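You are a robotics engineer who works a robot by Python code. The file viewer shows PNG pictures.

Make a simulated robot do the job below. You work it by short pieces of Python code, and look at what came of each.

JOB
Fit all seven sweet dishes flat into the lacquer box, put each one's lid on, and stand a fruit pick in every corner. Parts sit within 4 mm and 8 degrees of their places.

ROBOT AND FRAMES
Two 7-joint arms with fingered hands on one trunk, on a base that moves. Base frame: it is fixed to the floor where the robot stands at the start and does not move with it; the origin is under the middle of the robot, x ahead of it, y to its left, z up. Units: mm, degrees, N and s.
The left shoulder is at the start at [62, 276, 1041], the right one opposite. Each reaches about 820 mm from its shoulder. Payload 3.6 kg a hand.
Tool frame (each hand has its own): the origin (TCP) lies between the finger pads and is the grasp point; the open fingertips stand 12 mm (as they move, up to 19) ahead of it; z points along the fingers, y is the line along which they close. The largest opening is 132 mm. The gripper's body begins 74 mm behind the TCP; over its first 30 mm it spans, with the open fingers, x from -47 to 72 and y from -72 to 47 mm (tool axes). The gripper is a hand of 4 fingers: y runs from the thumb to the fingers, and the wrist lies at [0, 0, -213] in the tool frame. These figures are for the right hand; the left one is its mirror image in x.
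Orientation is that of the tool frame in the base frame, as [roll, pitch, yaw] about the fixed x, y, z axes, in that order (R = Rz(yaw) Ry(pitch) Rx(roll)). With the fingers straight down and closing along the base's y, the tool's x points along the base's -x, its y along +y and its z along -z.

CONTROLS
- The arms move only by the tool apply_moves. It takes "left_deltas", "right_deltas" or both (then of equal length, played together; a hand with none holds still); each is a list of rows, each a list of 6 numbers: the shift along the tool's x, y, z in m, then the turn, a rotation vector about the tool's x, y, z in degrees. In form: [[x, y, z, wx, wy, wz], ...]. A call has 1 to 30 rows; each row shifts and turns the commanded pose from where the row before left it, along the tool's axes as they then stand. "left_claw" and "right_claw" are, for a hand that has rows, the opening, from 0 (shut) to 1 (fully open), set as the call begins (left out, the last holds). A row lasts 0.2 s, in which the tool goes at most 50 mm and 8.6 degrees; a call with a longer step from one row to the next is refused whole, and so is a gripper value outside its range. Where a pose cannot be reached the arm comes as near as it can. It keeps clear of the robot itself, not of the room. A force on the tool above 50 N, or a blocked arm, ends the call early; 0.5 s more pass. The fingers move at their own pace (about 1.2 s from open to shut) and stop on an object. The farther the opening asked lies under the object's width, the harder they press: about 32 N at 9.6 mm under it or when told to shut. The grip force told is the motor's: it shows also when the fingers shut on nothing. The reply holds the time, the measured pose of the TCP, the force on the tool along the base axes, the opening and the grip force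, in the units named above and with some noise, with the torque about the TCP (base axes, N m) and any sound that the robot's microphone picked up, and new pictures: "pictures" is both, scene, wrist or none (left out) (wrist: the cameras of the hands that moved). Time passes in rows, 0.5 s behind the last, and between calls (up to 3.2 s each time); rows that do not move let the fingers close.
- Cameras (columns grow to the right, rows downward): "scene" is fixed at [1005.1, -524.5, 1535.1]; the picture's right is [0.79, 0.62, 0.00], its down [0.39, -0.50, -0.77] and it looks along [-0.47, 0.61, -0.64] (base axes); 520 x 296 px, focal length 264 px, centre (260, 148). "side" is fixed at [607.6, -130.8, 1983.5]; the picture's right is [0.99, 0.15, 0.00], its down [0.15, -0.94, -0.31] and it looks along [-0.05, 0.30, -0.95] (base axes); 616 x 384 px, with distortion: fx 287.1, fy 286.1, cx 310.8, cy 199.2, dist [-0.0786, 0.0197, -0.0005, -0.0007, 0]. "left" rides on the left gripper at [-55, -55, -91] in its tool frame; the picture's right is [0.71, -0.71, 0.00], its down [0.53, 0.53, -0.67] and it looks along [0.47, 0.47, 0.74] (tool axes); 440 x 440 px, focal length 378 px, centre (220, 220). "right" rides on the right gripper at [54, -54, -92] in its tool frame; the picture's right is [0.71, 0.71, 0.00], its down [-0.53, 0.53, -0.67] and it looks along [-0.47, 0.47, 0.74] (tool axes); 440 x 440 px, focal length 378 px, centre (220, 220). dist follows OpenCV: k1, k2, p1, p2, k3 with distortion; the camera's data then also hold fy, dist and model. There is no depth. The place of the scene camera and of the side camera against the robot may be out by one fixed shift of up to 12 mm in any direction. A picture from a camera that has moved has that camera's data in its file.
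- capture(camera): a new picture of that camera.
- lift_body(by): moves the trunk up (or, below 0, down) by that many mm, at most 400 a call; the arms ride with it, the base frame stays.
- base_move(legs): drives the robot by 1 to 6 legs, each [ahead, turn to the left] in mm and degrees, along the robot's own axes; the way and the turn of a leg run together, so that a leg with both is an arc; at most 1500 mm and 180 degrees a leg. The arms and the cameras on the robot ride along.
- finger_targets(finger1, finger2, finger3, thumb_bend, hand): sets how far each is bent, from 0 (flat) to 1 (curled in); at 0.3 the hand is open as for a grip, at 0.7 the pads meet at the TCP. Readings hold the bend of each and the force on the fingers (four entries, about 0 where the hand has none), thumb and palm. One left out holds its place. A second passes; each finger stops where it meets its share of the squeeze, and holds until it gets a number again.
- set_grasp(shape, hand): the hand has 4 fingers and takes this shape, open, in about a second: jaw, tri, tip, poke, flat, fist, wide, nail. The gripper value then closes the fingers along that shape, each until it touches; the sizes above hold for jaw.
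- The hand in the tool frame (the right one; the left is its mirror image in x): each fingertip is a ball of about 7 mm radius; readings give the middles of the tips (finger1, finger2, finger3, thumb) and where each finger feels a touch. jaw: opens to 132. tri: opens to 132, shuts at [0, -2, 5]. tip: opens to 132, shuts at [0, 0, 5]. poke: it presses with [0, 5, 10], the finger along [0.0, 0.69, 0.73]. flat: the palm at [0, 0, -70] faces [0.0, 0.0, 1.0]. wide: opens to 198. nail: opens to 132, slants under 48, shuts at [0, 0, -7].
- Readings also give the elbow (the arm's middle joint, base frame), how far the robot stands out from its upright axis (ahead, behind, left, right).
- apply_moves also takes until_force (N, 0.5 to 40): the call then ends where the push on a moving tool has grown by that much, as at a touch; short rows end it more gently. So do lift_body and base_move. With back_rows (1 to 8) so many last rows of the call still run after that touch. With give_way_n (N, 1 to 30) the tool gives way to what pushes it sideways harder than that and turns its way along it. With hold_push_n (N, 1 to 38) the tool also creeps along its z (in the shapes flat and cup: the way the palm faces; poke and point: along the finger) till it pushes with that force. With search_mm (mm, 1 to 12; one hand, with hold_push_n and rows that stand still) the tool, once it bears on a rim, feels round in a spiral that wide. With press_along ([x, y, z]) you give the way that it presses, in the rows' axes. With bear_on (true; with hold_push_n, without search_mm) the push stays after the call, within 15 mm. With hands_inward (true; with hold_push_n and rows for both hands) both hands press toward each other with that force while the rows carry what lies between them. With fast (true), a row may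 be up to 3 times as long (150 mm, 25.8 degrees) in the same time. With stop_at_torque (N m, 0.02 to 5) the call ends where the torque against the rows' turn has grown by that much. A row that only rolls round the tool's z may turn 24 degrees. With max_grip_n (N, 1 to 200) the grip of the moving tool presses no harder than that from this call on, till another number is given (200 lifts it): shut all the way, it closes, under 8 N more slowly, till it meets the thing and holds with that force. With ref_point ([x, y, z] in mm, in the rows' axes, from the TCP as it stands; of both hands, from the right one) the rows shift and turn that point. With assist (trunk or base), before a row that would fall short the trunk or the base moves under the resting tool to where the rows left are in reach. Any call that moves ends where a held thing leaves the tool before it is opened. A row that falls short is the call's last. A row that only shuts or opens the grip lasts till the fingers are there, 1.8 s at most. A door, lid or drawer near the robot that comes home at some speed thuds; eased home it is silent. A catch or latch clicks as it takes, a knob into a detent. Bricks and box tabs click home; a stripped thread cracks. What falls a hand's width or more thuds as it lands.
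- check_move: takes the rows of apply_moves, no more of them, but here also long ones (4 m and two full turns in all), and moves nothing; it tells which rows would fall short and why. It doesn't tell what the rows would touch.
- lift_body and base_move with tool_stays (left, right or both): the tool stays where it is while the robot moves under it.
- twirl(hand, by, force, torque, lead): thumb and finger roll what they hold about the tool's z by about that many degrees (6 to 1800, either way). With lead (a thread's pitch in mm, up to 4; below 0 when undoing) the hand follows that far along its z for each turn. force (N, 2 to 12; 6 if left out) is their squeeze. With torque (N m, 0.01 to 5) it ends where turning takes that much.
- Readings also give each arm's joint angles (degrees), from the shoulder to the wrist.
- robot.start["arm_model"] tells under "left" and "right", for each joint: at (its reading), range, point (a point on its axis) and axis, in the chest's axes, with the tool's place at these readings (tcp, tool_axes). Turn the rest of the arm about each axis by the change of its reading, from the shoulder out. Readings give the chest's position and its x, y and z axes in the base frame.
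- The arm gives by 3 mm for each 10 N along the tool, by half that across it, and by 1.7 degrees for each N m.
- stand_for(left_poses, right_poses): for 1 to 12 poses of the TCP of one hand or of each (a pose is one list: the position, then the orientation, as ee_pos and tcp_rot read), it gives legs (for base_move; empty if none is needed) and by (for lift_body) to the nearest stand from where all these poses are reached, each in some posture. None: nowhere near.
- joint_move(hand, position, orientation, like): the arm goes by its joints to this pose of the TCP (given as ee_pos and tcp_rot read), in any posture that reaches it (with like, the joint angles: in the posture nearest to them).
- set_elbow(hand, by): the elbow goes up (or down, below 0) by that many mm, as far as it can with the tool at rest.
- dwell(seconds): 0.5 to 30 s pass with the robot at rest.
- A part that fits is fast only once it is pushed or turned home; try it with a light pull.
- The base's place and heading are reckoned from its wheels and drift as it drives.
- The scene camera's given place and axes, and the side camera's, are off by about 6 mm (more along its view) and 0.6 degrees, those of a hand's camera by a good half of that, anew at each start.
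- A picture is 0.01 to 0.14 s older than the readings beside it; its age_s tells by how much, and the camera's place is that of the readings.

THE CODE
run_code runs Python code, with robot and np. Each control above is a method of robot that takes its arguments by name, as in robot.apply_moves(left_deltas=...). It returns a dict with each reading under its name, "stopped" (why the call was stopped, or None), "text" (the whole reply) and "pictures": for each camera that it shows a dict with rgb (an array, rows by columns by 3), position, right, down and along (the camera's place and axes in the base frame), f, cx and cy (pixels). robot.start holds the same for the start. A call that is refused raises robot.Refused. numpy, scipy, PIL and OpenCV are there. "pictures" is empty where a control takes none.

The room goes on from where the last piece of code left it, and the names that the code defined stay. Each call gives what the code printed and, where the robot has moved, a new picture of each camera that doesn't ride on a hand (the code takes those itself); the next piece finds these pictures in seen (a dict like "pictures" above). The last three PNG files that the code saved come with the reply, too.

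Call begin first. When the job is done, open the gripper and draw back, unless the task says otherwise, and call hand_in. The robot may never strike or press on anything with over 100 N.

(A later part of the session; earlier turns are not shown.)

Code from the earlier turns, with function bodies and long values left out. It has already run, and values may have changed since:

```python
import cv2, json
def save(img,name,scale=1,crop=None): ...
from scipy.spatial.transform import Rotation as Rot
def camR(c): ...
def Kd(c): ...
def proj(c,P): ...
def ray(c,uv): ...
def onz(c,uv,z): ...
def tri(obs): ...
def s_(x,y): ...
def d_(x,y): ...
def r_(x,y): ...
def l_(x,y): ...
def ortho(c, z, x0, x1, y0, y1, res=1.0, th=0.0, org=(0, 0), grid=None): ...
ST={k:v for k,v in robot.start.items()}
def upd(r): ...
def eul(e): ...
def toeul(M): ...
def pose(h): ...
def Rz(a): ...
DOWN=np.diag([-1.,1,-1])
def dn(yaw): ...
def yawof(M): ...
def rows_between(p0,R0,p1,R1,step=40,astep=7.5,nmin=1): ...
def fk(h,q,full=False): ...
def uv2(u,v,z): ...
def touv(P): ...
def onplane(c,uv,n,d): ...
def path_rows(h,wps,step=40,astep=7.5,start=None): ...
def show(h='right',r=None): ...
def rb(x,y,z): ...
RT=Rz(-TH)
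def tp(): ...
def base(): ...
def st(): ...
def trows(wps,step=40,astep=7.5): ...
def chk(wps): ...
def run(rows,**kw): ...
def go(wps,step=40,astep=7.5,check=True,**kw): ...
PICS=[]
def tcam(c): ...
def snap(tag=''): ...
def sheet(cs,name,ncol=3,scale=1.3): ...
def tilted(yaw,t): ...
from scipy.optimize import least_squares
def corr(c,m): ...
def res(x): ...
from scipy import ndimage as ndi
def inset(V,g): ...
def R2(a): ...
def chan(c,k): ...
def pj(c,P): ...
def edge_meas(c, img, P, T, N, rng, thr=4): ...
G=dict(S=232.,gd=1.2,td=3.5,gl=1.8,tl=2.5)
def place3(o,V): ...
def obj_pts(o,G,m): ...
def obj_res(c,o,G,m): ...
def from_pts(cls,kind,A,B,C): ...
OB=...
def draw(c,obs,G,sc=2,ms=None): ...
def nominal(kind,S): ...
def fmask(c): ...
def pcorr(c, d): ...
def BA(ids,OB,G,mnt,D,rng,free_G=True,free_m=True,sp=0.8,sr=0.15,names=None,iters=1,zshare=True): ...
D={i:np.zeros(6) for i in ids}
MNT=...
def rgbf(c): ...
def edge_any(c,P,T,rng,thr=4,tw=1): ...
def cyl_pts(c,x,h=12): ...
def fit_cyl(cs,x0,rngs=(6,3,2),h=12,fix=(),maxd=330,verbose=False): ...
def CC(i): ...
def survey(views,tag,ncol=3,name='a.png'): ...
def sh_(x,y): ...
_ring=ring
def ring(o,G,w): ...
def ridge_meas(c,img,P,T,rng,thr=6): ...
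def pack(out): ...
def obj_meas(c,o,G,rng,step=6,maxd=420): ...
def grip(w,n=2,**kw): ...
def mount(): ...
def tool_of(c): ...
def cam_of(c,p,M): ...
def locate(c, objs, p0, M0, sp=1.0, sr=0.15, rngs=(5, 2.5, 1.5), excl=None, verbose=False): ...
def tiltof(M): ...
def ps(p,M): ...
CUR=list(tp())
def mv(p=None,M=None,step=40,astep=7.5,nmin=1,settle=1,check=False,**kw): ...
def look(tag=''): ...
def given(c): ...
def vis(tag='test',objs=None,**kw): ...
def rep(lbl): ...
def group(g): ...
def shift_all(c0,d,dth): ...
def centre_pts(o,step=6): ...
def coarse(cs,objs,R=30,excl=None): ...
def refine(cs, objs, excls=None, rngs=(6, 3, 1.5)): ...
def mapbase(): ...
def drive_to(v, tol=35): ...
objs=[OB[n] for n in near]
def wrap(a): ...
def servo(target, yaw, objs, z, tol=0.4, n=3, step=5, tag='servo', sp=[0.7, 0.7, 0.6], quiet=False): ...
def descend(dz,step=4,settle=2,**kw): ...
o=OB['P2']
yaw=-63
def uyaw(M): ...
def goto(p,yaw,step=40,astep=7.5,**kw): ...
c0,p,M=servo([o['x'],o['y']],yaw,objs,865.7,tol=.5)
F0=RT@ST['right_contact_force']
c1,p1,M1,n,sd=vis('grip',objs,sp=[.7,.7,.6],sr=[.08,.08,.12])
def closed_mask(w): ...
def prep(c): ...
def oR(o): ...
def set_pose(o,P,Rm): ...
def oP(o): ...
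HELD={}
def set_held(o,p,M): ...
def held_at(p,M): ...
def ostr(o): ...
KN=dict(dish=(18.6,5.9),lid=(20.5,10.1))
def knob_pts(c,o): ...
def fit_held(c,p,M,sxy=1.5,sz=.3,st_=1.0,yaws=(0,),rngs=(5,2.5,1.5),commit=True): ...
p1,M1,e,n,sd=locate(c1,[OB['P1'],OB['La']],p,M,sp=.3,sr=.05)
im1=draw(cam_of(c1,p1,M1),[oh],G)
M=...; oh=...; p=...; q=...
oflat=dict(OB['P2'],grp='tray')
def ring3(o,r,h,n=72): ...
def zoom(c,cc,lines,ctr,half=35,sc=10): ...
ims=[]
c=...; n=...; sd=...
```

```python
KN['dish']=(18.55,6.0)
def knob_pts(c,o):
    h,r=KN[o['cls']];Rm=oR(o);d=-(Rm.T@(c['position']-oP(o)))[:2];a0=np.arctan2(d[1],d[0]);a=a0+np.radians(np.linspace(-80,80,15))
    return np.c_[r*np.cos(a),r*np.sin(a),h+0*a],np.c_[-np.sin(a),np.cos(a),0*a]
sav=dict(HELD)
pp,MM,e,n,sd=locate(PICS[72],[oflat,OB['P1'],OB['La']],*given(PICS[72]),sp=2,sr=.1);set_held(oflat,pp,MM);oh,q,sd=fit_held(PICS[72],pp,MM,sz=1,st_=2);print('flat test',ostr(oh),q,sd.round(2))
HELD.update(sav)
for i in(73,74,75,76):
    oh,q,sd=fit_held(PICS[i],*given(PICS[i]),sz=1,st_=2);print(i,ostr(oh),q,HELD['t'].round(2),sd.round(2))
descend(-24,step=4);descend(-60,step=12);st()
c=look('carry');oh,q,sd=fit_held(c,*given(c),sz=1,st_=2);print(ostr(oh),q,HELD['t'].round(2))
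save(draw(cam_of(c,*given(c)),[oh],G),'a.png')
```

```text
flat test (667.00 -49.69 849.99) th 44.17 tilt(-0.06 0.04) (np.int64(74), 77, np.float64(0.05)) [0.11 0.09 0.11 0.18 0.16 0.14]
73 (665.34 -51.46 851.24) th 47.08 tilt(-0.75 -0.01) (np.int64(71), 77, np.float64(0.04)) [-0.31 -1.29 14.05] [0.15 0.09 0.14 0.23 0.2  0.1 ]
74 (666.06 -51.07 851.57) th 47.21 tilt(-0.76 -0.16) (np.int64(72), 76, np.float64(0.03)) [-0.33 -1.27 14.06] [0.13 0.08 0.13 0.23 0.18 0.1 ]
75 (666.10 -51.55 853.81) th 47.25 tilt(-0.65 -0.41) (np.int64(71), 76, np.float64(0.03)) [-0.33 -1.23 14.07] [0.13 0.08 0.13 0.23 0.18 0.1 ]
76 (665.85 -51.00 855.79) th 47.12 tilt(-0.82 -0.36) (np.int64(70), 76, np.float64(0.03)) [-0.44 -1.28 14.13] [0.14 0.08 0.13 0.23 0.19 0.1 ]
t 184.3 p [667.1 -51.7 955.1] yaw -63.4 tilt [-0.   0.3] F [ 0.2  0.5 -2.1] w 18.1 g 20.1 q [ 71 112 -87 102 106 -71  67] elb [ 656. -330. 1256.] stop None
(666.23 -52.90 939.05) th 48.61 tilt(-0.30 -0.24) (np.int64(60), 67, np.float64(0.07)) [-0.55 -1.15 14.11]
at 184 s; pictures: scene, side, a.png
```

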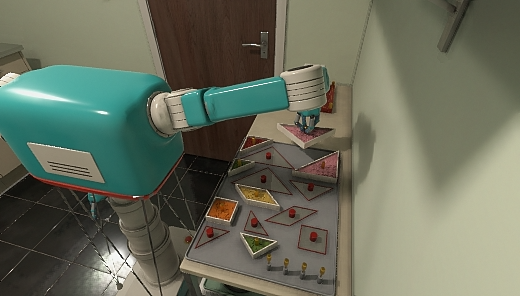

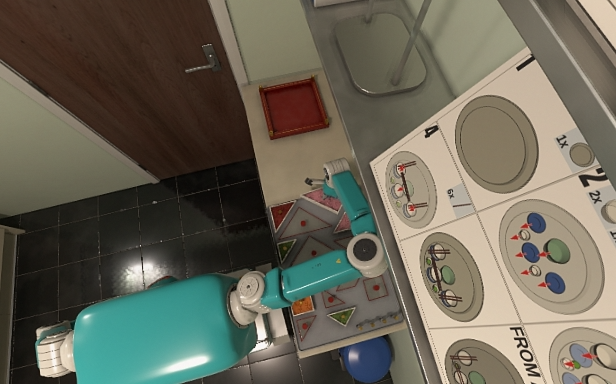

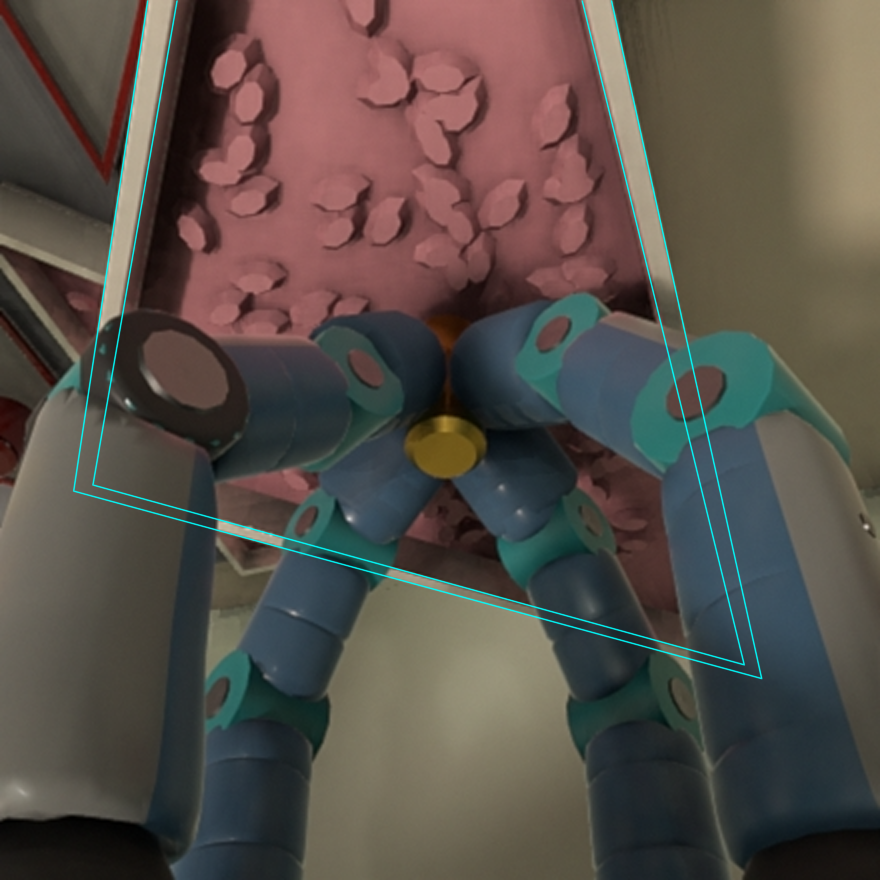

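```python
def hrel():
    o=set_pose(HELD['o'],DOWN@HELD['t'],DOWN@HELD['R']);return ostr(o)
for k in range(4):
    upd(robot.dwell(seconds=2));c=look('carry');oh,q,sd=fit_held(c,*given(c),sz=1,st_=2);print(ST['time'],hrel(),q,ST['right_finger forces'],ST['right_fingertips'])
```

```text
186.3 (0.56 -1.14 -14.10) th 111.72 tilt(0.37 -0.39) (np.int64(60), 67, np.float64(0.08)) [16.1, 14.0, 15.2, 0.0, 13.9, 0.1] [[9.0, 0.3, 3.1], [0.0, 8.9, 2.5], [-10.2, 0.7, 1.5], [-0.1, -11.0, 2.1]]
188.3 (0.54 -1.20 -14.13) th 111.77 tilt(0.22 -0.40) (np.int64(60), 68, np.float64(0.07)) [16.1, 14.1, 15.1, 0.1, 14.0, 0.0] [[9.0, 0.3, 3.1], [0.0, 8.9, 2.5], [-10.2, 0.7, 1.5], [-0.1, -11.0, 2.1]]
190.3 (0.55 -1.19 -14.12) th 111.75 tilt(0.21 -0.37) (np.int64(58), 67, np.float64(0.06)) [16.2, 14.1, 15.2, 0.0, 13.9, 0.0] [[9.0, 0.3, 3.1], [0.0, 8.9, 2.5], [-10.2, 0.7, 1.5], [-0.1, -11.0, 2.1]]
192.3 (0.56 -1.06 -14.19) th 111.93 tilt(0.24 -0.40) (np.int64(61), 68, np.float64(0.07)) [16.0, 14.6, 15.3, 0.0, 14.9, 0.1] [[9.0, 0.3, 3.1], [0.0, 8.9, 2.5], [-10.2, 0.7, 1.5], [-0.1, -11.0, 2.1]]
at 192 s; pictures: scene, side
```

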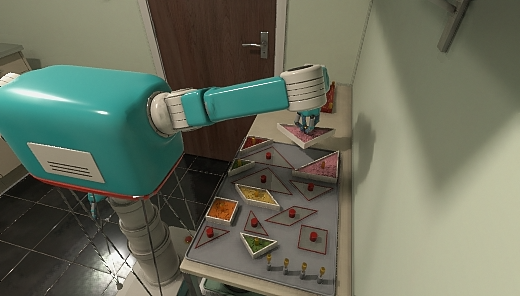

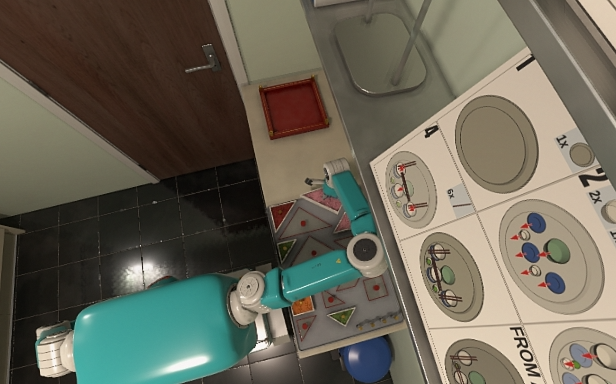

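```python
HD=dict(dish=24.,lid=5.)
def held_mask(c,p,M,grow=5):
    o=held_at(p,M);cc=cam_of(c,p,M);V=place3(o,ring(o,G,0));P=np.vstack([V,V-oR(o)[:,2]*HD[o['cls']]])
    # clip the hull to what lies before the camera
    pts=[a+(b-a)*t for i,a in enumerate(P) for b in P[i+1:] for t in np.linspace(0,1,12)];pts=np.array(pts);pts=pts[(pts-cc['position'])@cc['along']>15]
    h=cv2.convexHull(np.clip(pj(cc,pts),-5000,5000).astype(np.int32));m=np.zeros((440,440),np.uint8);cv2.fillConvexPoly(m,h,1)
    return ndi.binary_dilation(m>0,iterations=grow)
drive_to(130);st()
b=OB['box'];print(ostr(b))
def hlook(tag='carry'):
    c=look(tag);p,M=given(c);oh,q,sd=fit_held(c,p,M,sz=.5,st_=1.5);c['hq']=q;c['excl']=held_mask(c,p,M);return c
cs=[]
for P,y in(([b['x']-40,b['y']+60,990],-63),([b['x']+30,b['y']+60,990],-63)):
    goto(P,y,step=20,astep=4);c=hlook();cs.append(c);print(hrel(),c['hq'])
coarse(cs,[b],excl=cs[-1]['excl']);refine(cs,[b],[c['excl'] for c in cs]);print(ostr(b));st()
save(np.hstack([draw(cam_of(c,*given(c)),[b,held_at(*given(c))],G) for c in cs]),'a.png')
```

```text
base [ 73.  150.4  91.1] map [ 73.7 154.1  91.1]
t 196.5 p [657.1 488.  954.4] yaw -63.1 tilt [-0.1  0.2] F [ 0.6 -0.1 -2.3] w 17.3 g 19.4 q [ 71 112 -87 102 106 -71  67] elb [ 648.  213. 1255.] stop None
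(633.52 433.86 846.26) th -1.10 tilt(0.00 0.00)
(0.22 -1.18 -14.22) th 112.20 tilt(0.53 -0.07) (np.int64(72), 78, np.float64(0.05))
(0.23 -1.20 -14.17) th 112.34 tilt(0.37 0.00) (np.int64(64), 68, np.float64(0.06))
coarse [-1.5  1.5] 0.7 score 877 next 872
refine [0.48 0.94] -0.57 [(np.float64(0.23), 81, [0.51, 0.26], [0.9, 0.9, -0.1]), (np.float64(0.26), 51, [3.0, 0.27], [0.0, 1.0, 0.3])]
(632.66 436.32 846.26) th -0.97 tilt(0.00 0.00)
t 200.2 p [664.6 493.2 989.2] yaw -63.1 tilt [-0.1  0.3] F [-0.  -0.3 -1.7] w 17.7 g 20.2 q [ 72 112 -82 100 108 -77  65] elb [ 650.  207. 1260.] stop None
at 200 s; pictures: scene, side, a.png
```

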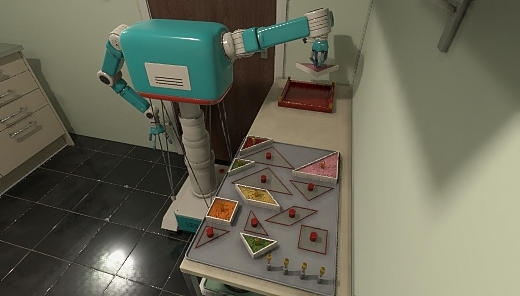

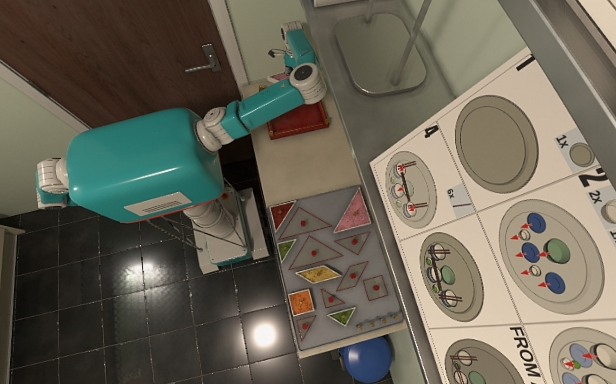

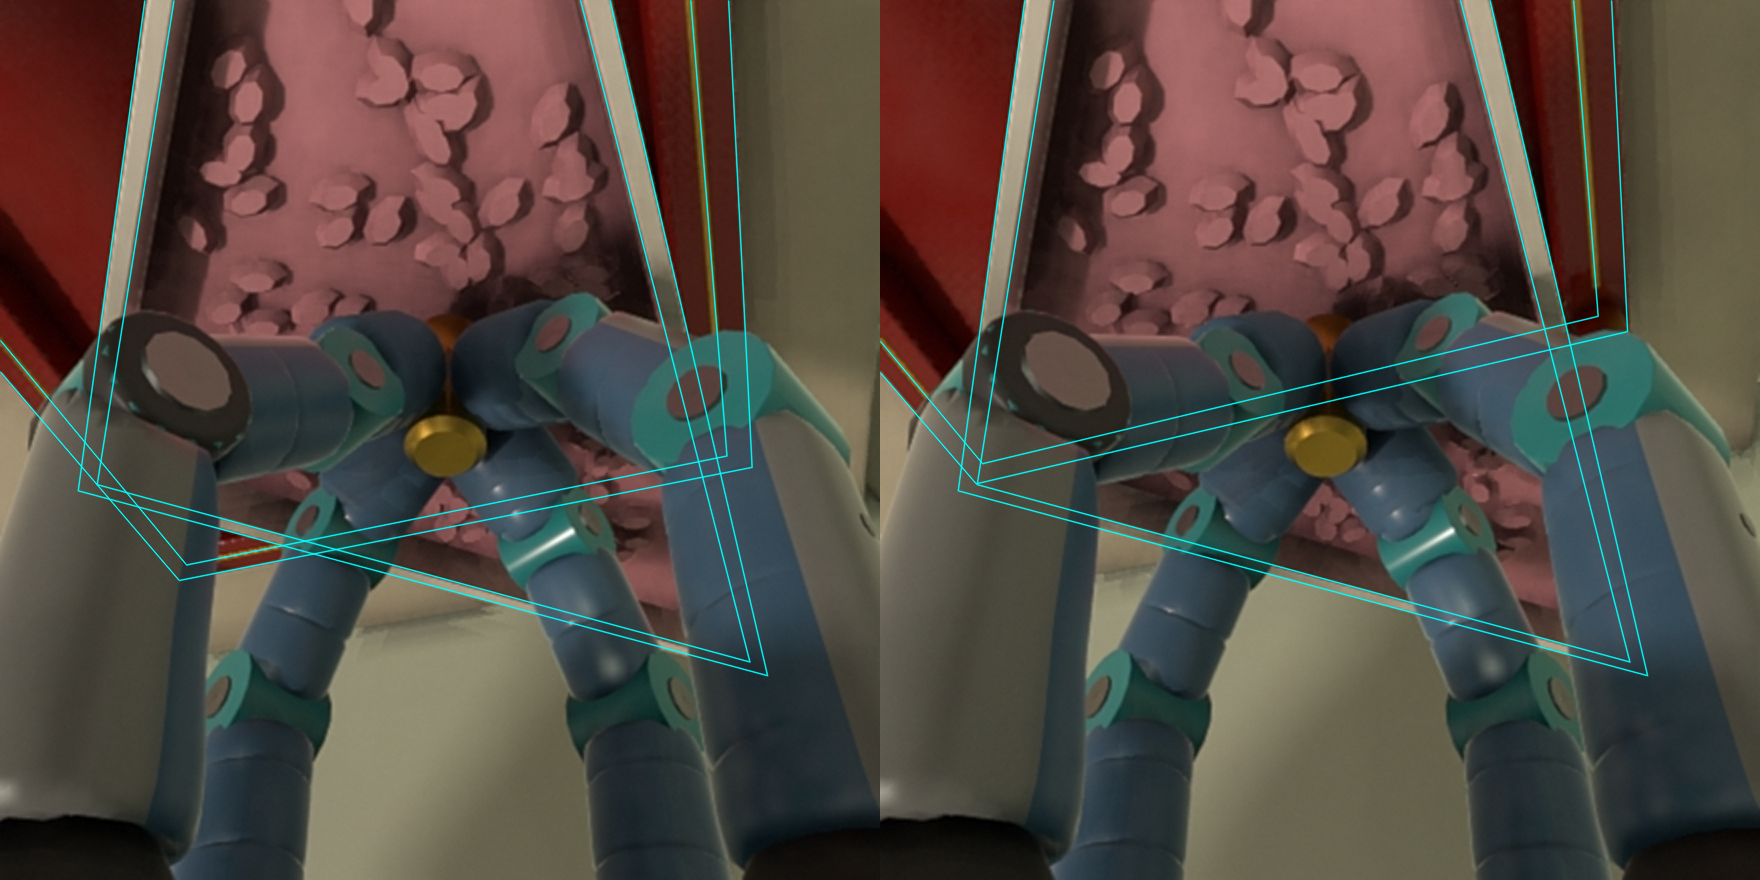

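```python
def refine(cs,objs,excls=None,rngs=(6,3,1.5),pri=(8,8,1.)):
    n=len(cs);Dd=np.zeros((n,6));gv=[given(c) for c in cs];c0=np.mean([g[0][:2] for g in gv],0);tot=np.zeros(3)
    def cam(j,d): return cam_of(cs[j],gv[j][0]+d[:3],Rot.from_rotvec(np.radians(d[3:])).as_matrix()@gv[j][1])
    for rng in rngs:
        data=[]
        for j,c in enumerate(cs):
            prep(c);cc=cam(j,Dd[j]);ex=c.get('excl')
            if ex is not None: cc['mask']=c['mask']|ex
            ms=[(o,obj_meas(cc,o,G,rng,step=4)) for o in objs];ms=[(obj_pts(o,G,m),m) for o,m in ms if m is not None]
            if ms: data.append((j,np.vstack([a for a,m in ms]),np.vstack([m['q'] for a,m in ms]),np.vstack([m['n'] for a,m in ms])))
        fs=max(.3,rng/5)
        def raw(x):
            out=[]
            for j,P,q,nn in data:
                Q=P.copy();Q[:,:2]=(P[:,:2]-c0)@R2(x[2]).T+c0+x[:2];out.append(((pj(cam(j,x[3+6*j:9+6*j]),Q)-q)*nn).sum(1))
            return out
        def f(x):
            r=np.concatenate(raw(x));r=np.sign(r)*fs*np.sqrt(np.log1p((r/fs)**2))
            return np.r_[r/.6,x[:3]/np.array(pri),(x[3:].reshape(-1,6)/[.55,.55,.55,.07,.07,.07]).ravel()]
        s=least_squares(f,np.r_[0,0,0,Dd.ravel()]);Dd=s.x[3:].reshape(-1,6);rr=raw(s.x);shift_all(c0,s.x[:2],s.x[2]);tot+=s.x[:3]
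    sd=np.sqrt(np.diag(np.linalg.inv(s.jac.T@s.jac)))[:3]
    for j,c in enumerate(cs): c['vis']=tool_of(cam(j,Dd[j]))
    print('refine',tot.round(2),'sd',sd.round(2),'pts',[(int((abs(r)<.6).sum()),len(r)) for r in rr],'max corr',abs(Dd).max(0).round(2));return sd
for P,y in(([b['x']-95,b['y']+60,960],-63),([b['x']-70,b['y']+20,960],10),([b['x']+50,b['y']+20,960],25),([b['x'],b['y']+65,925],-63)):
    goto(P,y,step=20,astep=4);c=hlook();cs.append(c);print(hrel(),c['hq'])
refine(cs,[b]);print(ostr(b))
sheet([draw(cam_of(c,*c['vis']),[b,held_at(*c['vis'])],G) for c in cs[2:]],'a.png',2,.9)
```

```text
(0.20 -1.21 -14.15) th 112.60 tilt(0.47 -0.21) (np.int64(75), 79, np.float64(0.08))
(0.22 -1.15 -14.19) th 112.70 tilt(0.28 -0.59) (np.int64(71), 77, np.float64(0.06))
(0.27 -1.14 -14.21) th 112.86 tilt(0.29 -0.57) (np.int64(57), 62, np.float64(0.09))
(0.23 -1.09 -14.17) th 113.21 tilt(0.47 -0.14) (np.int64(63), 69, np.float64(0.09))
refine [ 1.    0.28 -0.15] sd [0.3  0.28 0.07] pts [(79, 87), (42, 61), (112, 123), (26, 31), (25, 25), (55, 59)] max corr [0.93 0.55 0.85 0.05 0.12 0.02]
(633.54 436.55 846.26) th -1.12 tilt(0.00 0.00)
at 214 s; pictures: scene, side, a.png
```

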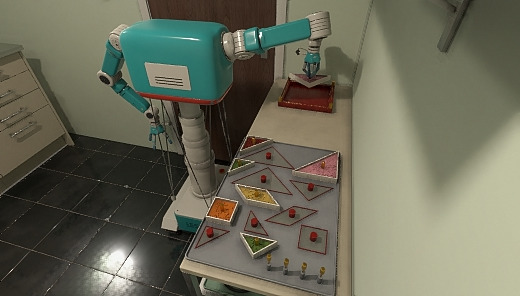

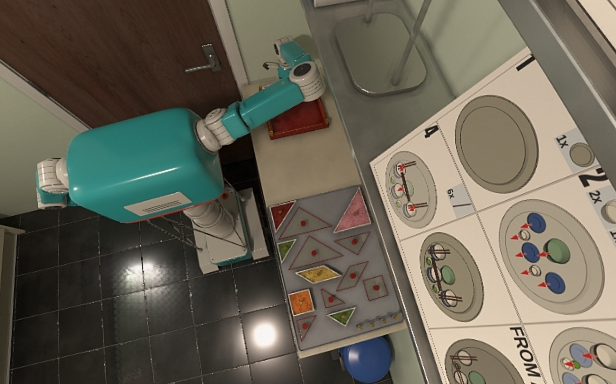

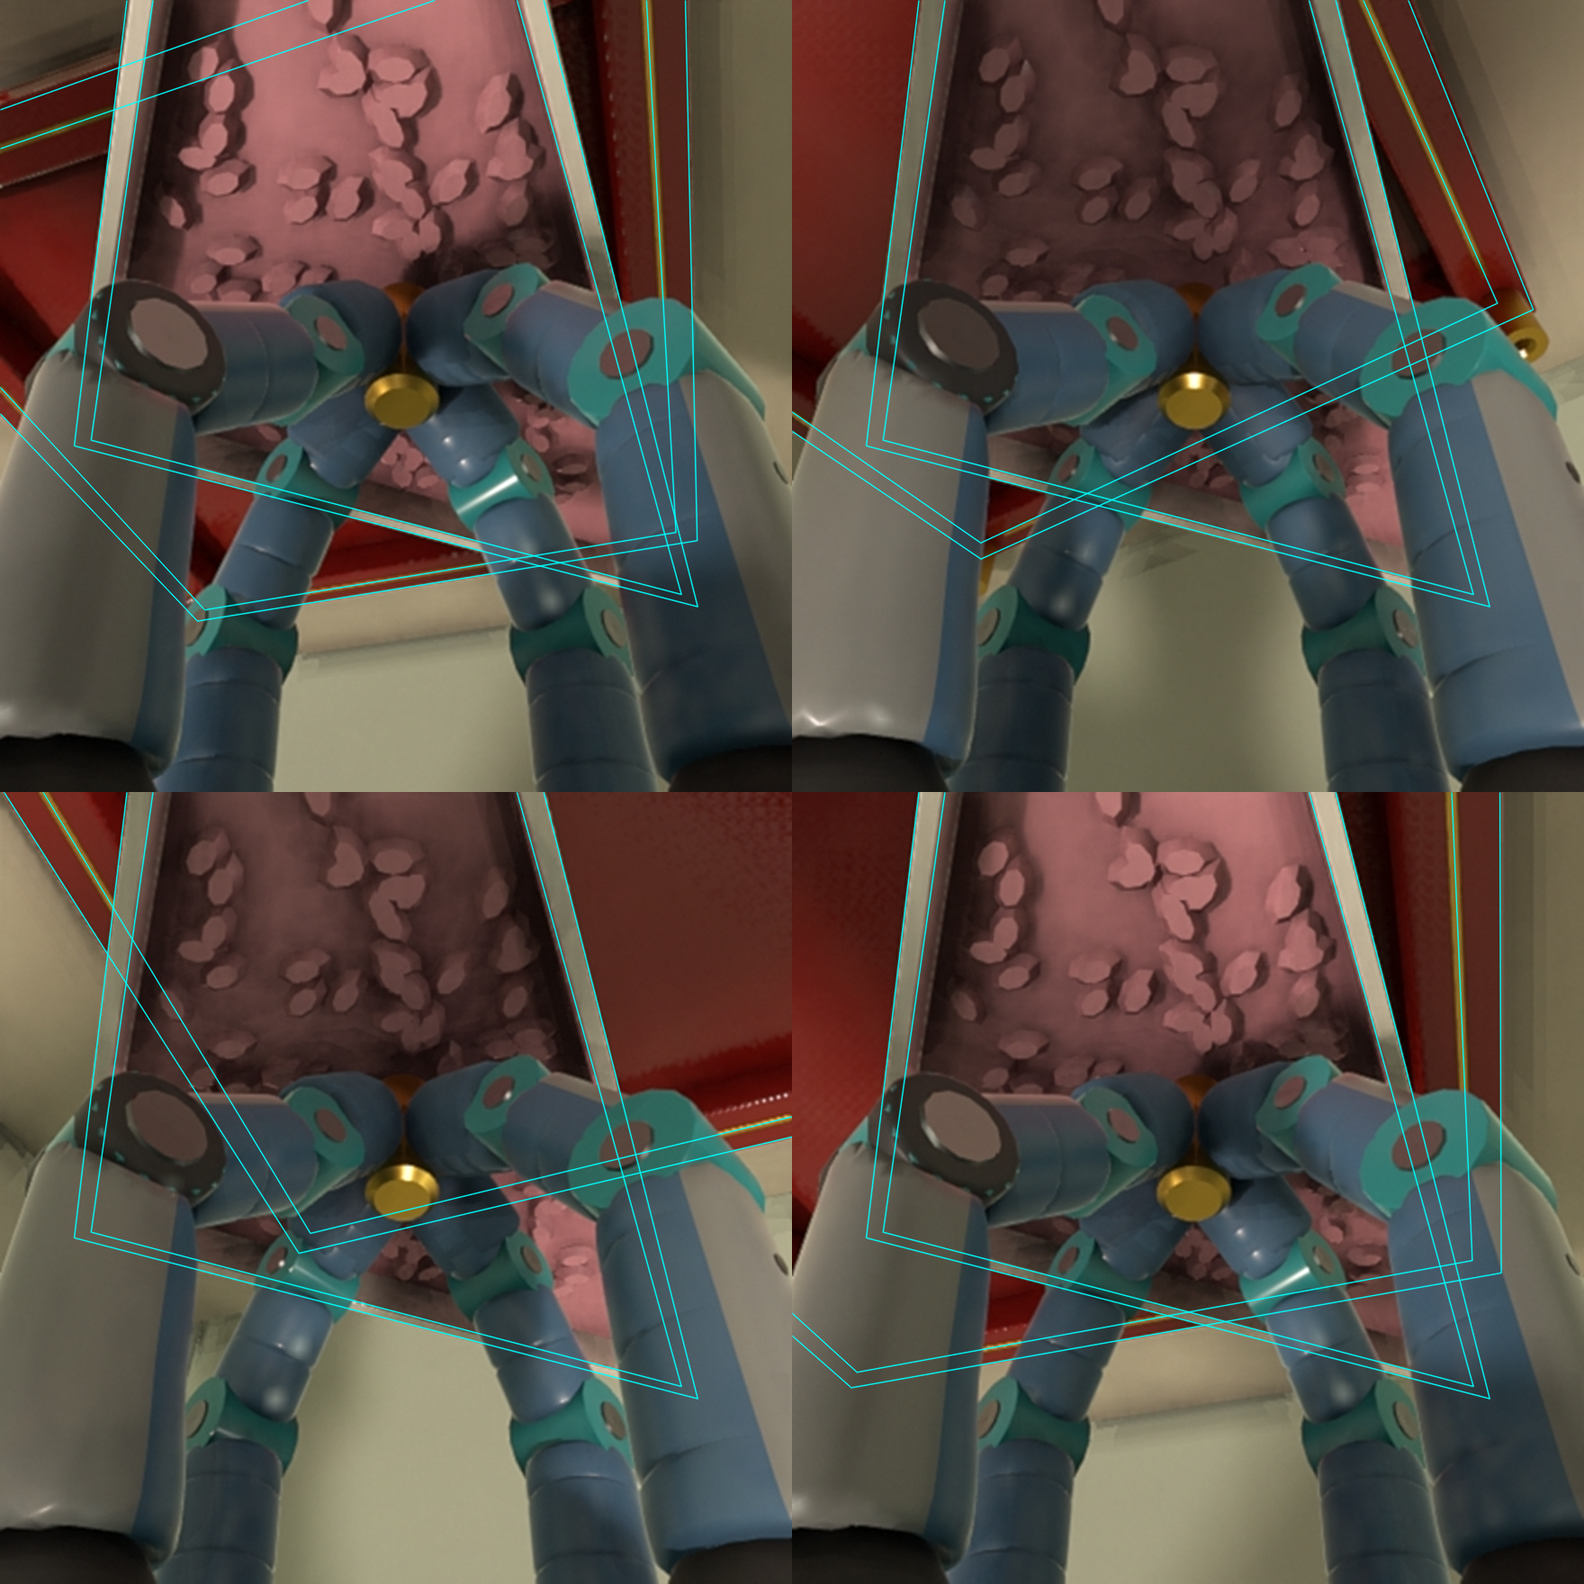

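```python
def ridge_meas(c,img,P,T,rng,thr=6):
    q=pj(c,P);t=pj(c,P+T)-q;t/=np.linalg.norm(t,axis=1,keepdims=True)+1e-9;n=np.c_[-t[:,1],t[:,0]]
    N=np.c_[-T[:,1],T[:,0],0*T[:,0]];wpx=abs(((pj(c,P+N*1.25)-pj(c,P-N*1.25))*n).sum(1));k=np.clip(wpx/3.0,1,5)
    s=np.arange(-rng-6,rng+6.01,.25);prof=0
    for kk in(-2,-1,0,1,2):
        xy=q[:,None,:]+n[:,None,:]*s[None,:,None]*k[:,None,None]+t[:,None,:]*kk
        prof=prof+ndi.map_coordinates(img,[xy[...,1],xy[...,0]],order=1,mode='nearest')/5
    g=(ndi.gaussian_filter1d(prof,5.,axis=1,mode='nearest')-ndi.gaussian_filter1d(prof,9.,axis=1,mode='nearest'))[:,24:-24]*3;s=s[24:-24]
    j=np.argmax(g,1);i=np.arange(len(j));ok=(j>0)&(j<len(s)-1);j=np.clip(j,1,len(s)-2)
    a,b,d=g[i,j-1],g[i,j],g[i,j+1];off=(s[j]+.25*np.clip(.5*(a-d)/(a-2*b+d-1e-9),-1,1))*k
    ok&=(b>thr)&(q.min(1)>3+3*k)&(q.max(1)<436-3*k)&((P-c['position'])@c['along']>30)
    qq=np.clip((q+n*off[:,None]).round().astype(int),0,439);col=c['rgb'][qq[:,1],qq[:,0]].astype(float)
    ok&=(col[:,2]<.72*col[:,1])&(col[:,0]>col[:,1])
    if 'mask' in c:
        for sg in(-1,0,1):
            qq=np.clip((q+n*(off+sg*(2*k-2))[:,None]).round().astype(int),0,439);ok&=~c['mask'][qq[:,1],qq[:,0]]
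    return q+n*off[:,None],n,ok,b
G['bgz']=0.
def ring(o,G,w):
    if o['cls']=='box': return np.c_[nominal('B',G['bg'] if w else G['bo']),np.full(4,G['bgz'] if w else 0)]
    V=_ring(o,G,w);return np.c_[V,np.zeros(len(V))]
def place3(o,V):
    if V.shape[1]==2: V=np.c_[V,np.zeros(len(V))]
    return V@oR(o).T+oP(o)
tb={'box':dict(OB['box'],x=634.05,y=437.88,th=-1.08)};Gt=dict(G);ii=list(range(17,27))+[30,31,32,39,44,46,48,49,58,60]
for i in ii: prep(PICS[i])
Dt={i:D.get(i,np.zeros(6)).copy() for i in ii}
for rng in(4,2): _,sd=BA(ii,tb,Gt,MNT,Dt,rng,names=['box'],free_m=False,sp=.55,sr=.07)
print(ostr(tb['box']),sd[6:].round(2))
```

```text
rng 4 n 2662 med 0.089 inl 1.0 mnt [-0.82 -3.24  5.66  0.   -0.47 -0.32] {'S': 231.44, 'gd': 0.6, 'td': 3.2, 'gl': 1.05, 'tl': 2.42, 'bo': 274.13, 'bg': 253.14, 'bgz': 1.17}
rng 2 n 2710 med 0.09 inl 1.0 mnt [-0.82 -3.24  5.66  0.   -0.47 -0.32] {'S': 231.44, 'gd': 0.6, 'td': 3.2, 'gl': 1.05, 'tl': 2.42, 'bo': 274.15, 'bg': 253.11, 'bgz': 1.2}
(634.36 438.02 844.35) th -1.07 tilt(0.00 0.00) [10.   10.   10.   10.   10.    0.33  0.3   0.05]
at 214 s; pictures: none, as the robot has not moved
```

```python
G.update(bo=274.15,bg=253.1,bgz=1.2);OB['box']['z']=844.35;RIM=845.4;FLOOR=827.6
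refine(cs,[OB['box']]);print(ostr(OB['box']))
def inbox(o):
    b=OB['box'];xy=R2(-b['th'])@(np.array([o['x']-b['x'],o['y']-b['y']]));return np.r_[xy,wrap(o['th']-b['th'])]
def frombox(x,y,th=0):
    b=OB['box'];return np.r_[R2(b['th'])@[x,y]+[b['x'],b['y']],th+b['th']]
U=G['S']/4
SLOT=dict(Ltop=(0,4/3*U,45),Lright=(4/3*U,0,-45),M=(-4/3*U,-4/3*U,0),Sleft=(-5/3*U,U,135),Q=(-U,0,45),Smid=(0,-2/3*U,-135),P=(.5*U,-1.5*U,0))
LAST={}
def meas(objs=None,tag='place',lbl=''):
    objs=objs or [o for o in OB.values() if o['grp'] in('box',) and not o.get('hidden')]
    c=hlook(tag);p0,M0=given(c)
    p,M,e,n,sd=locate(c,objs,p0,M0,sp=[.6,.6,.6],sr=[.07,.07,.09],excl=c['excl'],rngs=(6,3,1.5));c['vis']=(p,M)
    oh=held_at(p,M);ib=inbox(oh);LAST.update(c=c,p=p,M=M,oh=oh,ib=ib,objs=objs,sd=sd,n=n)
    F=RT@ST['right_contact_force']
    print('%s#%d box(%.2f %.2f) th %.2f z %.2f tilt(%.2f %.2f) | n %d sd %s hq %s| hz %.2f F %s'%(lbl,c['id'],*ib,oh['z'],oh['tx'],oh['ty'],n,None if sd is None else sd[[0,1,2,5]].round(2),c['hq'] and (int(c['hq'][0]),c['hq'][1]),HELD['t'][2],F.round(1)))
    return oh
def correct(tgt,z=None,dz=0,gain=.8,tilt=False,step=3,dead=.15,settle=2,**kw):
    oh=LAST['oh'];T=frombox(*tgt);e=np.array([T[0]-oh['x'],T[1]-oh['y'],0.]);ey=wrap(T[2]-oh['th'])
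    if np.linalg.norm(e)<3: e*=gain
    if np.linalg.norm(e)<dead: e*=0
    e[2]=(z-oh['z'] if z is not None else 0)+dz
    Rc=Rz(ey*(1 if abs(ey)>1 else .8) if abs(ey)>.08 else 0)
    if tilt: Rc=Rc@Rot.from_rotvec([-oh['tx'],-oh['ty'],0],degrees=True).as_matrix()
    arm=LAST['p']-oP(oh);return mv(CUR[0]+e+Rc@arm-arm,Rc@CUR[1],step=step,astep=2.5,settle=settle,**kw)
def err(tgt):
    ib=LAST['ib'];return np.hypot(ib[0]-tgt[0],ib[1]-tgt[1]),abs(wrap(ib[2]-tgt[2]))
def align(tgt,z,tol=.3,atol=.2,n=5,tilt=True):
    for k in range(n):
        d,a=err(tgt);oh=LAST['oh'];tl=np.hypot(oh['tx'],oh['ty'])
        if d<tol and a<atol and abs(oh['z']-z)<1.2 and (not tilt or tl<.45): return True
        correct(tgt,z if abs(oh['z']-z)>.8 else None,tilt=tilt and tl>.3,step=6 if d>5 or abs(oh['z']-z)>10 else 3);meas()
    d,a=err(tgt);return d<tol and a<atol
def view(name='a.png'):
    c=LAST['c'];save(np.hstack([cv2.resize(c['rgb'],None,fx=2,fy=2,interpolation=cv2.INTER_CUBIC),draw(cam_of(c,LAST['p'],LAST['M']),LAST['objs']+[LAST['oh']],G)]),name)
meas();tgt=(0,SLOT['Ltop'][1]-6,45)
print(align(tgt,900,tol=1,atol=.5));print(align(tgt,876));view()
```

```text
refine [ 0.43 -0.03 -0.06] sd [0.3  0.28 0.06] pts [(87, 87), (57, 60), (123, 123), (52, 54), (23, 25), (58, 58)] max corr [0.76 0.59 0.7  0.04 0.05 0.04]
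(633.92 436.50 844.35) th -1.18 tilt(0.00 0.00)
#88 box(-2.81 63.15) th 51.38 z 908.95 tilt(0.14 -0.12) | n 58 sd [0.48 0.16 0.38 0.06] hq (65, 70)| hz 14.15 F [-0.4  0.6 -2.2]
#89 box(-1.41 70.38) th 45.20 z 900.54 tilt(-0.08 -0.20) | n 72 sd [0.47 0.13 0.37 0.06] hq (69, 75)| hz 14.17 F [ 0.5 -0.3 -2.7]
#90 box(0.65 71.31) th 45.15 z 900.42 tilt(-0.10 -0.13) | n 70 sd [0.47 0.12 0.37 0.06] hq (70, 75)| hz 14.20 F [ 0.1 -0.3 -1.9]
True
#91 box(-0.80 71.30) th 45.23 z 876.21 tilt(0.01 -0.18) | n 84 sd [0.47 0.1  0.32 0.06] hq (72, 76)| hz 14.14 F [-0.6  0.2 -1.8]
#92 box(0.89 72.19) th 44.83 z 875.56 tilt(-0.47 -0.16) | n 84 sd [0.47 0.1  0.32 0.06] hq (74, 77)| hz 14.13 F [-0.1 -0.1 -2.4]
#93 box(0.18 70.44) th 44.74 z 876.46 tilt(0.10 -0.10) | n 86 sd [0.47 0.1  0.32 0.06] hq (73, 77)| hz 14.14 F [-0.1  0.  -1. ]
#94 box(-0.70 70.89) th 45.28 z 875.51 tilt(0.09 -0.09) | n 84 sd [0.47 0.1  0.32 0.06] hq (74, 77)| hz 14.14 F [ 0.3 -0.5 -2.5]
#95 box(0.40 71.33) th 44.80 z 875.96 tilt(-0.02 -0.03) | n 85 sd [0.47 0.1  0.32 0.06] hq (74, 77)| hz 14.15 F [-0.3  0.9 -2.3]
False
at 223 s; pictures: scene, side, a.png
```

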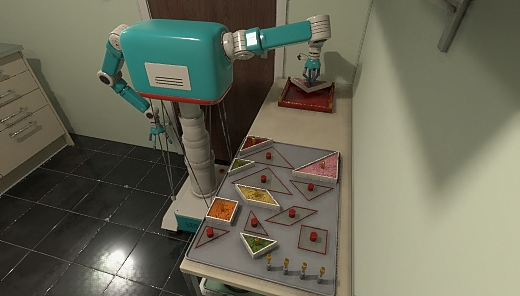

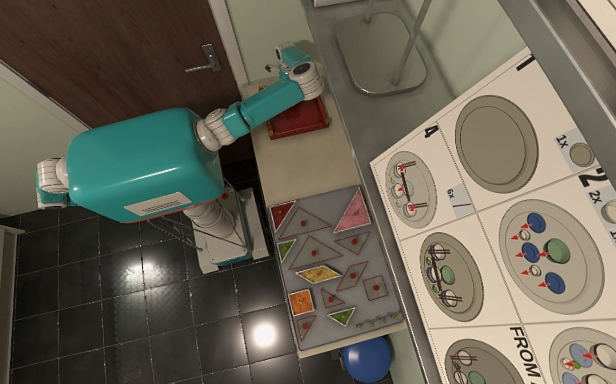

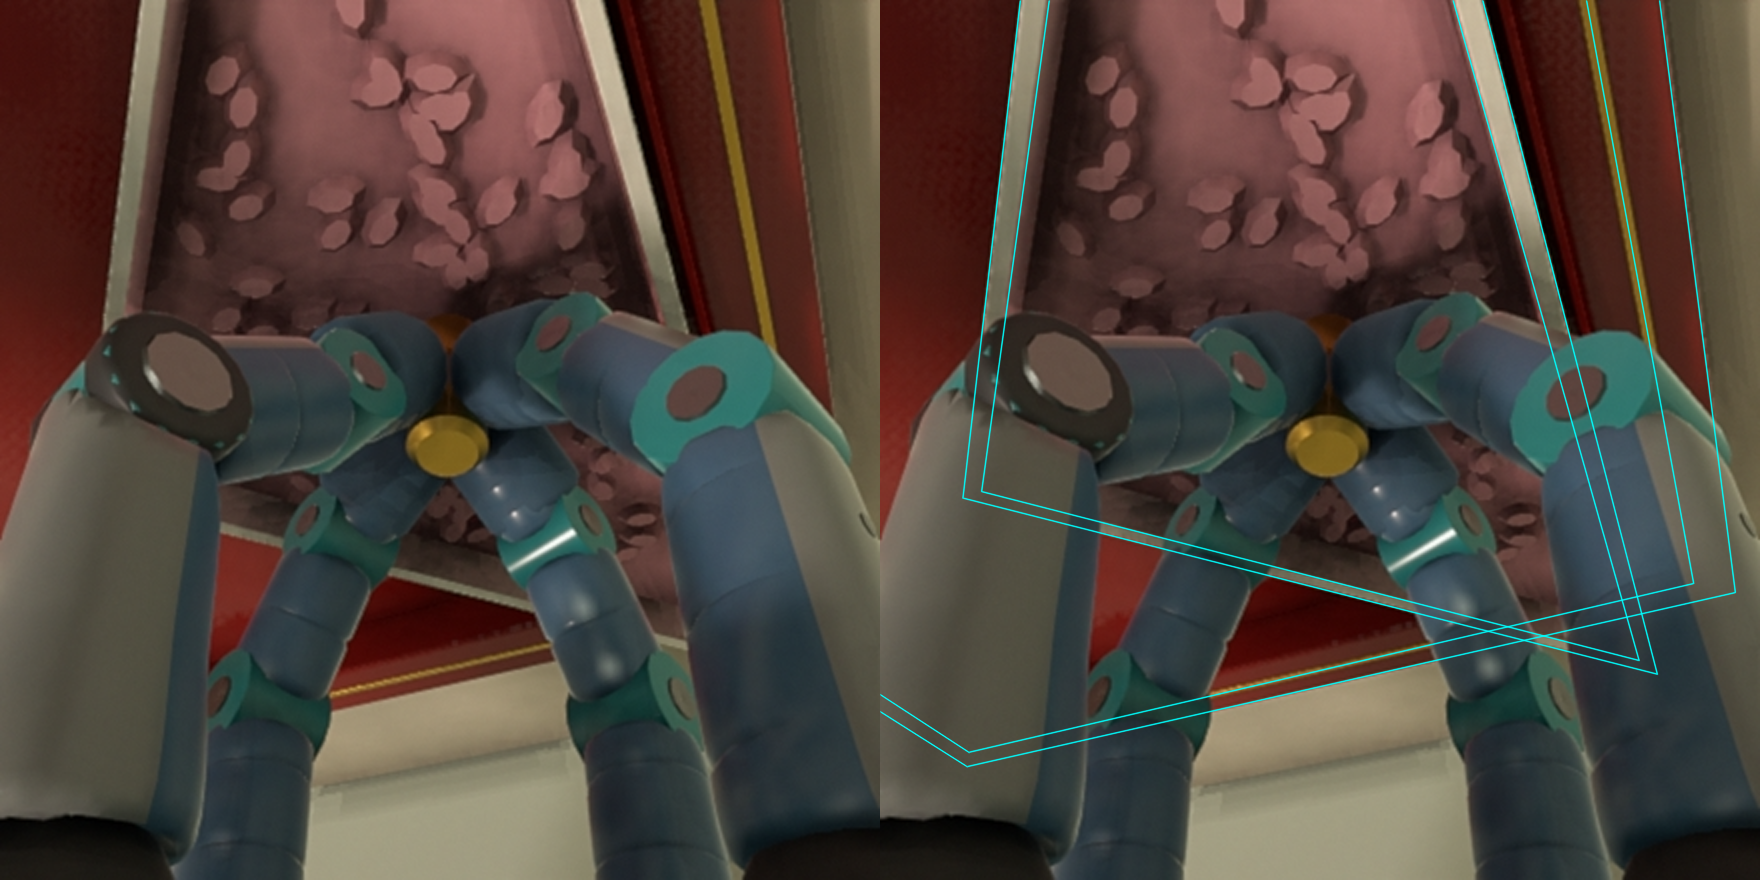

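```python
def lower(tgt,zend,step=2.,gain=.4,corr=True,fmax=2.5,tmax=.9,nmax=25):
    hz0=HELD['t'][2]
    for k in range(nmax):
        oh=LAST['oh']
        if oh['z']<zend+.6: return 'depth'
        dz=-min(step,oh['z']-zend)
        if corr: correct(tgt,dz=dz,gain=gain,step=1.,dead=.1)
        else: descend(-dz,step=1.)
        oh=meas();F=RT@ST['right_contact_force']
        if ST['stopped']: return 'stopped'
        if F[2]>fmax or np.hypot(F[0],F[1])>5: return 'force'
        if np.hypot(oh['tx'],oh['ty'])>tmax or hz0-HELD['t'][2]>.6: return 'tilt'
    return 'steps'
print(lower(tgt,863));print(lower(tgt,855,step=3));view()
```

```text
#96 box(1.09 71.50) th 44.78 z 873.92 tilt(0.23 -0.09) | n 84 sd [0.47 0.1  0.32 0.06] hq (73, 76)| hz 14.18 F [ 0.4 -0.1 -2.5]
#97 box(-0.62 71.43) th 45.32 z 872.51 tilt(0.16 0.02) | n 84 sd [0.47 0.1  0.32 0.06] hq (73, 76)| hz 14.18 F [-0.1 -0.4 -1.6]
#98 box(0.25 71.66) th 45.32 z 869.54 tilt(0.21 0.03) | n 83 sd [0.48 0.1  0.32 0.06] hq (73, 76)| hz 14.18 F [-0.3 -0.1 -1.2]
#99 box(-1.47 71.62) th 44.77 z 867.45 tilt(0.38 0.15) | n 82 sd [0.47 0.09 0.3  0.06] hq (74, 76)| hz 14.13 F [ 0.1 -0.7 -2.3]
#100 box(0.94 71.53) th 44.75 z 865.04 tilt(0.39 0.02) | n 83 sd [0.48 0.1  0.31 0.06] hq (73, 75)| hz 14.13 F [-0.4  0.1 -3.4]
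#101 box(0.33 70.48) th 45.27 z 863.05 tilt(0.30 0.14) | n 84 sd [0.47 0.09 0.29 0.06] hq (74, 76)| hz 14.13 F [-0.1  0.6 -2.3]
depth
#102 box(0.09 70.51) th 45.36 z 860.01 tilt(0.15 0.00) | n 85 sd [0.48 0.09 0.29 0.06] hq (73, 76)| hz 14.17 F [ 0.7 -0.6 -1.9]
#103 box(-0.08 70.78) th 44.96 z 856.91 tilt(0.32 -0.20) | n 81 sd [0.48 0.09 0.28 0.06] hq (73, 76)| hz 14.18 F [-0.1  0.  -1.9]
#104 box(0.59 72.00) th 45.02 z 854.25 tilt(0.33 -0.19) | n 83 sd [0.48 0.09 0.28 0.06] hq (73, 76)| hz 14.19 F [-0.5  1.2 -1.5]
depth
at 236 s; pictures: scene, side, a.png
```

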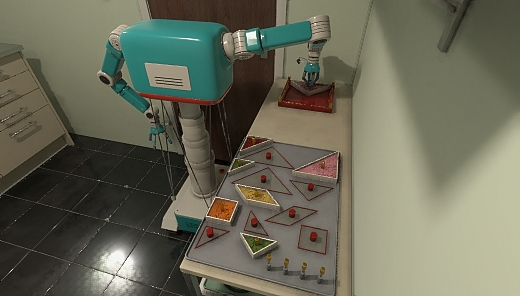

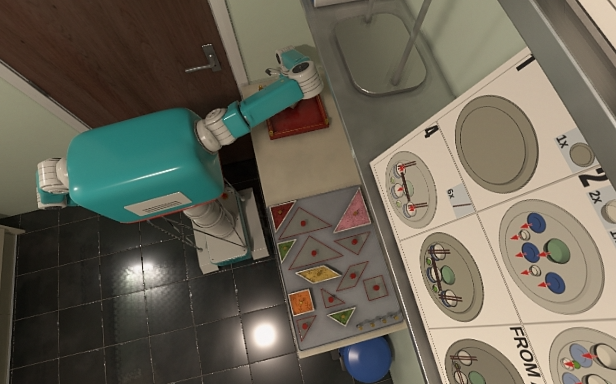

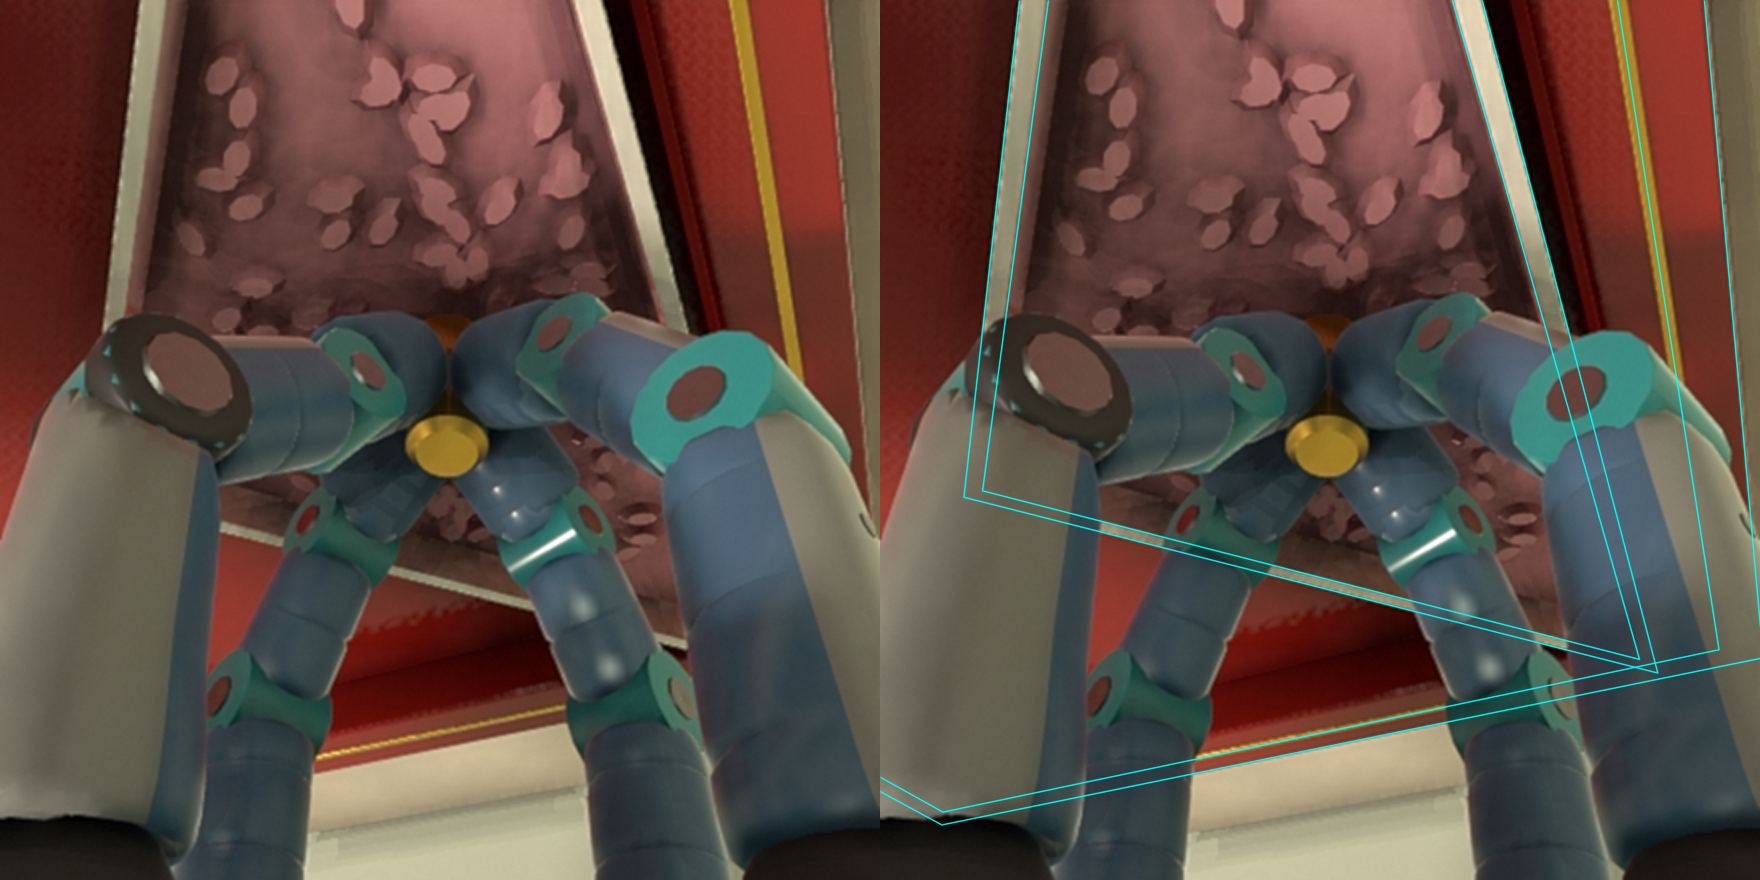

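```python
def nudge(dx,dy,dz=0,step=1.,settle=2):
    d=R2(OB['box']['th'])@[dx,dy];return mv(CUR[0]+[d[0],d[1],dz],step=step,settle=settle)
nudge(0,3.5);meas()
for k in range(6):
    nudge(0,.6);meas();F=RT@ST['right_contact_force'];print('   in hand',hrel())
    if F[1]<-1.8 or LAST['ib'][1]>78.2: break
```

```text
#105 box(-0.10 74.79) th 45.02 z 854.98 tilt(0.31 -0.26) | n 77 sd [0.48 0.08 0.28 0.06] hq (75, 78)| hz 14.21 F [-0.2 -0.2 -1.8]
#106 box(0.03 75.39) th 45.01 z 855.78 tilt(0.37 -0.17) | n 80 sd [0.48 0.08 0.28 0.06] hq (72, 75)| hz 14.23 F [-0.2  0.2 -1.7]
   in hand (0.27 -1.07 -14.23) th 113.54 tilt(0.50 -0.22)
#107 box(0.04 75.90) th 45.07 z 855.35 tilt(0.22 -0.13) | n 79 sd [0.48 0.08 0.28 0.06] hq (76, 78)| hz 14.24 F [ 0.6  0.6 -2.9]
   in hand (0.23 -1.04 -14.24) th 113.61 tilt(0.41 -0.34)
#108 box(1.61 77.02) th 45.16 z 855.09 tilt(0.27 -0.07) | n 78 sd [0.48 0.08 0.28 0.06] hq (73, 78)| hz 14.23 F [ 0.3 -0.3 -1.2]
   in hand (0.18 -1.06 -14.23) th 113.62 tilt(0.43 -0.37)
#109 box(1.69 77.44) th 45.16 z 854.62 tilt(0.27 -0.06) | n 79 sd [0.48 0.08 0.28 0.06] hq (75, 78)| hz 14.22 F [ 0.5 -0.3 -2. ]
   in hand (0.20 -1.06 -14.22) th 113.61 tilt(0.42 -0.35)
#110 box(-0.32 78.00) th 45.04 z 855.56 tilt(-0.33 -0.15) | n 78 sd [0.48 0.07 0.28 0.06] hq (74, 77)| hz 14.19 F [-1.2 -1.7 -1.2]
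   in hand (0.42 -1.11 -14.19) th 113.59 tilt(0.25 -0.81)
#111 box(0.03 78.16) th 44.95 z 855.68 tilt(-0.76 -0.26) | n 77 sd [0.49 0.07 0.28 0.07] hq (75, 78)| hz 14.23 F [ 0.3 -0.7 -1.9]
   in hand (0.46 -1.10 -14.23) th 113.62 tilt(0.15 -1.34)
at 245 s; pictures: scene, side
```

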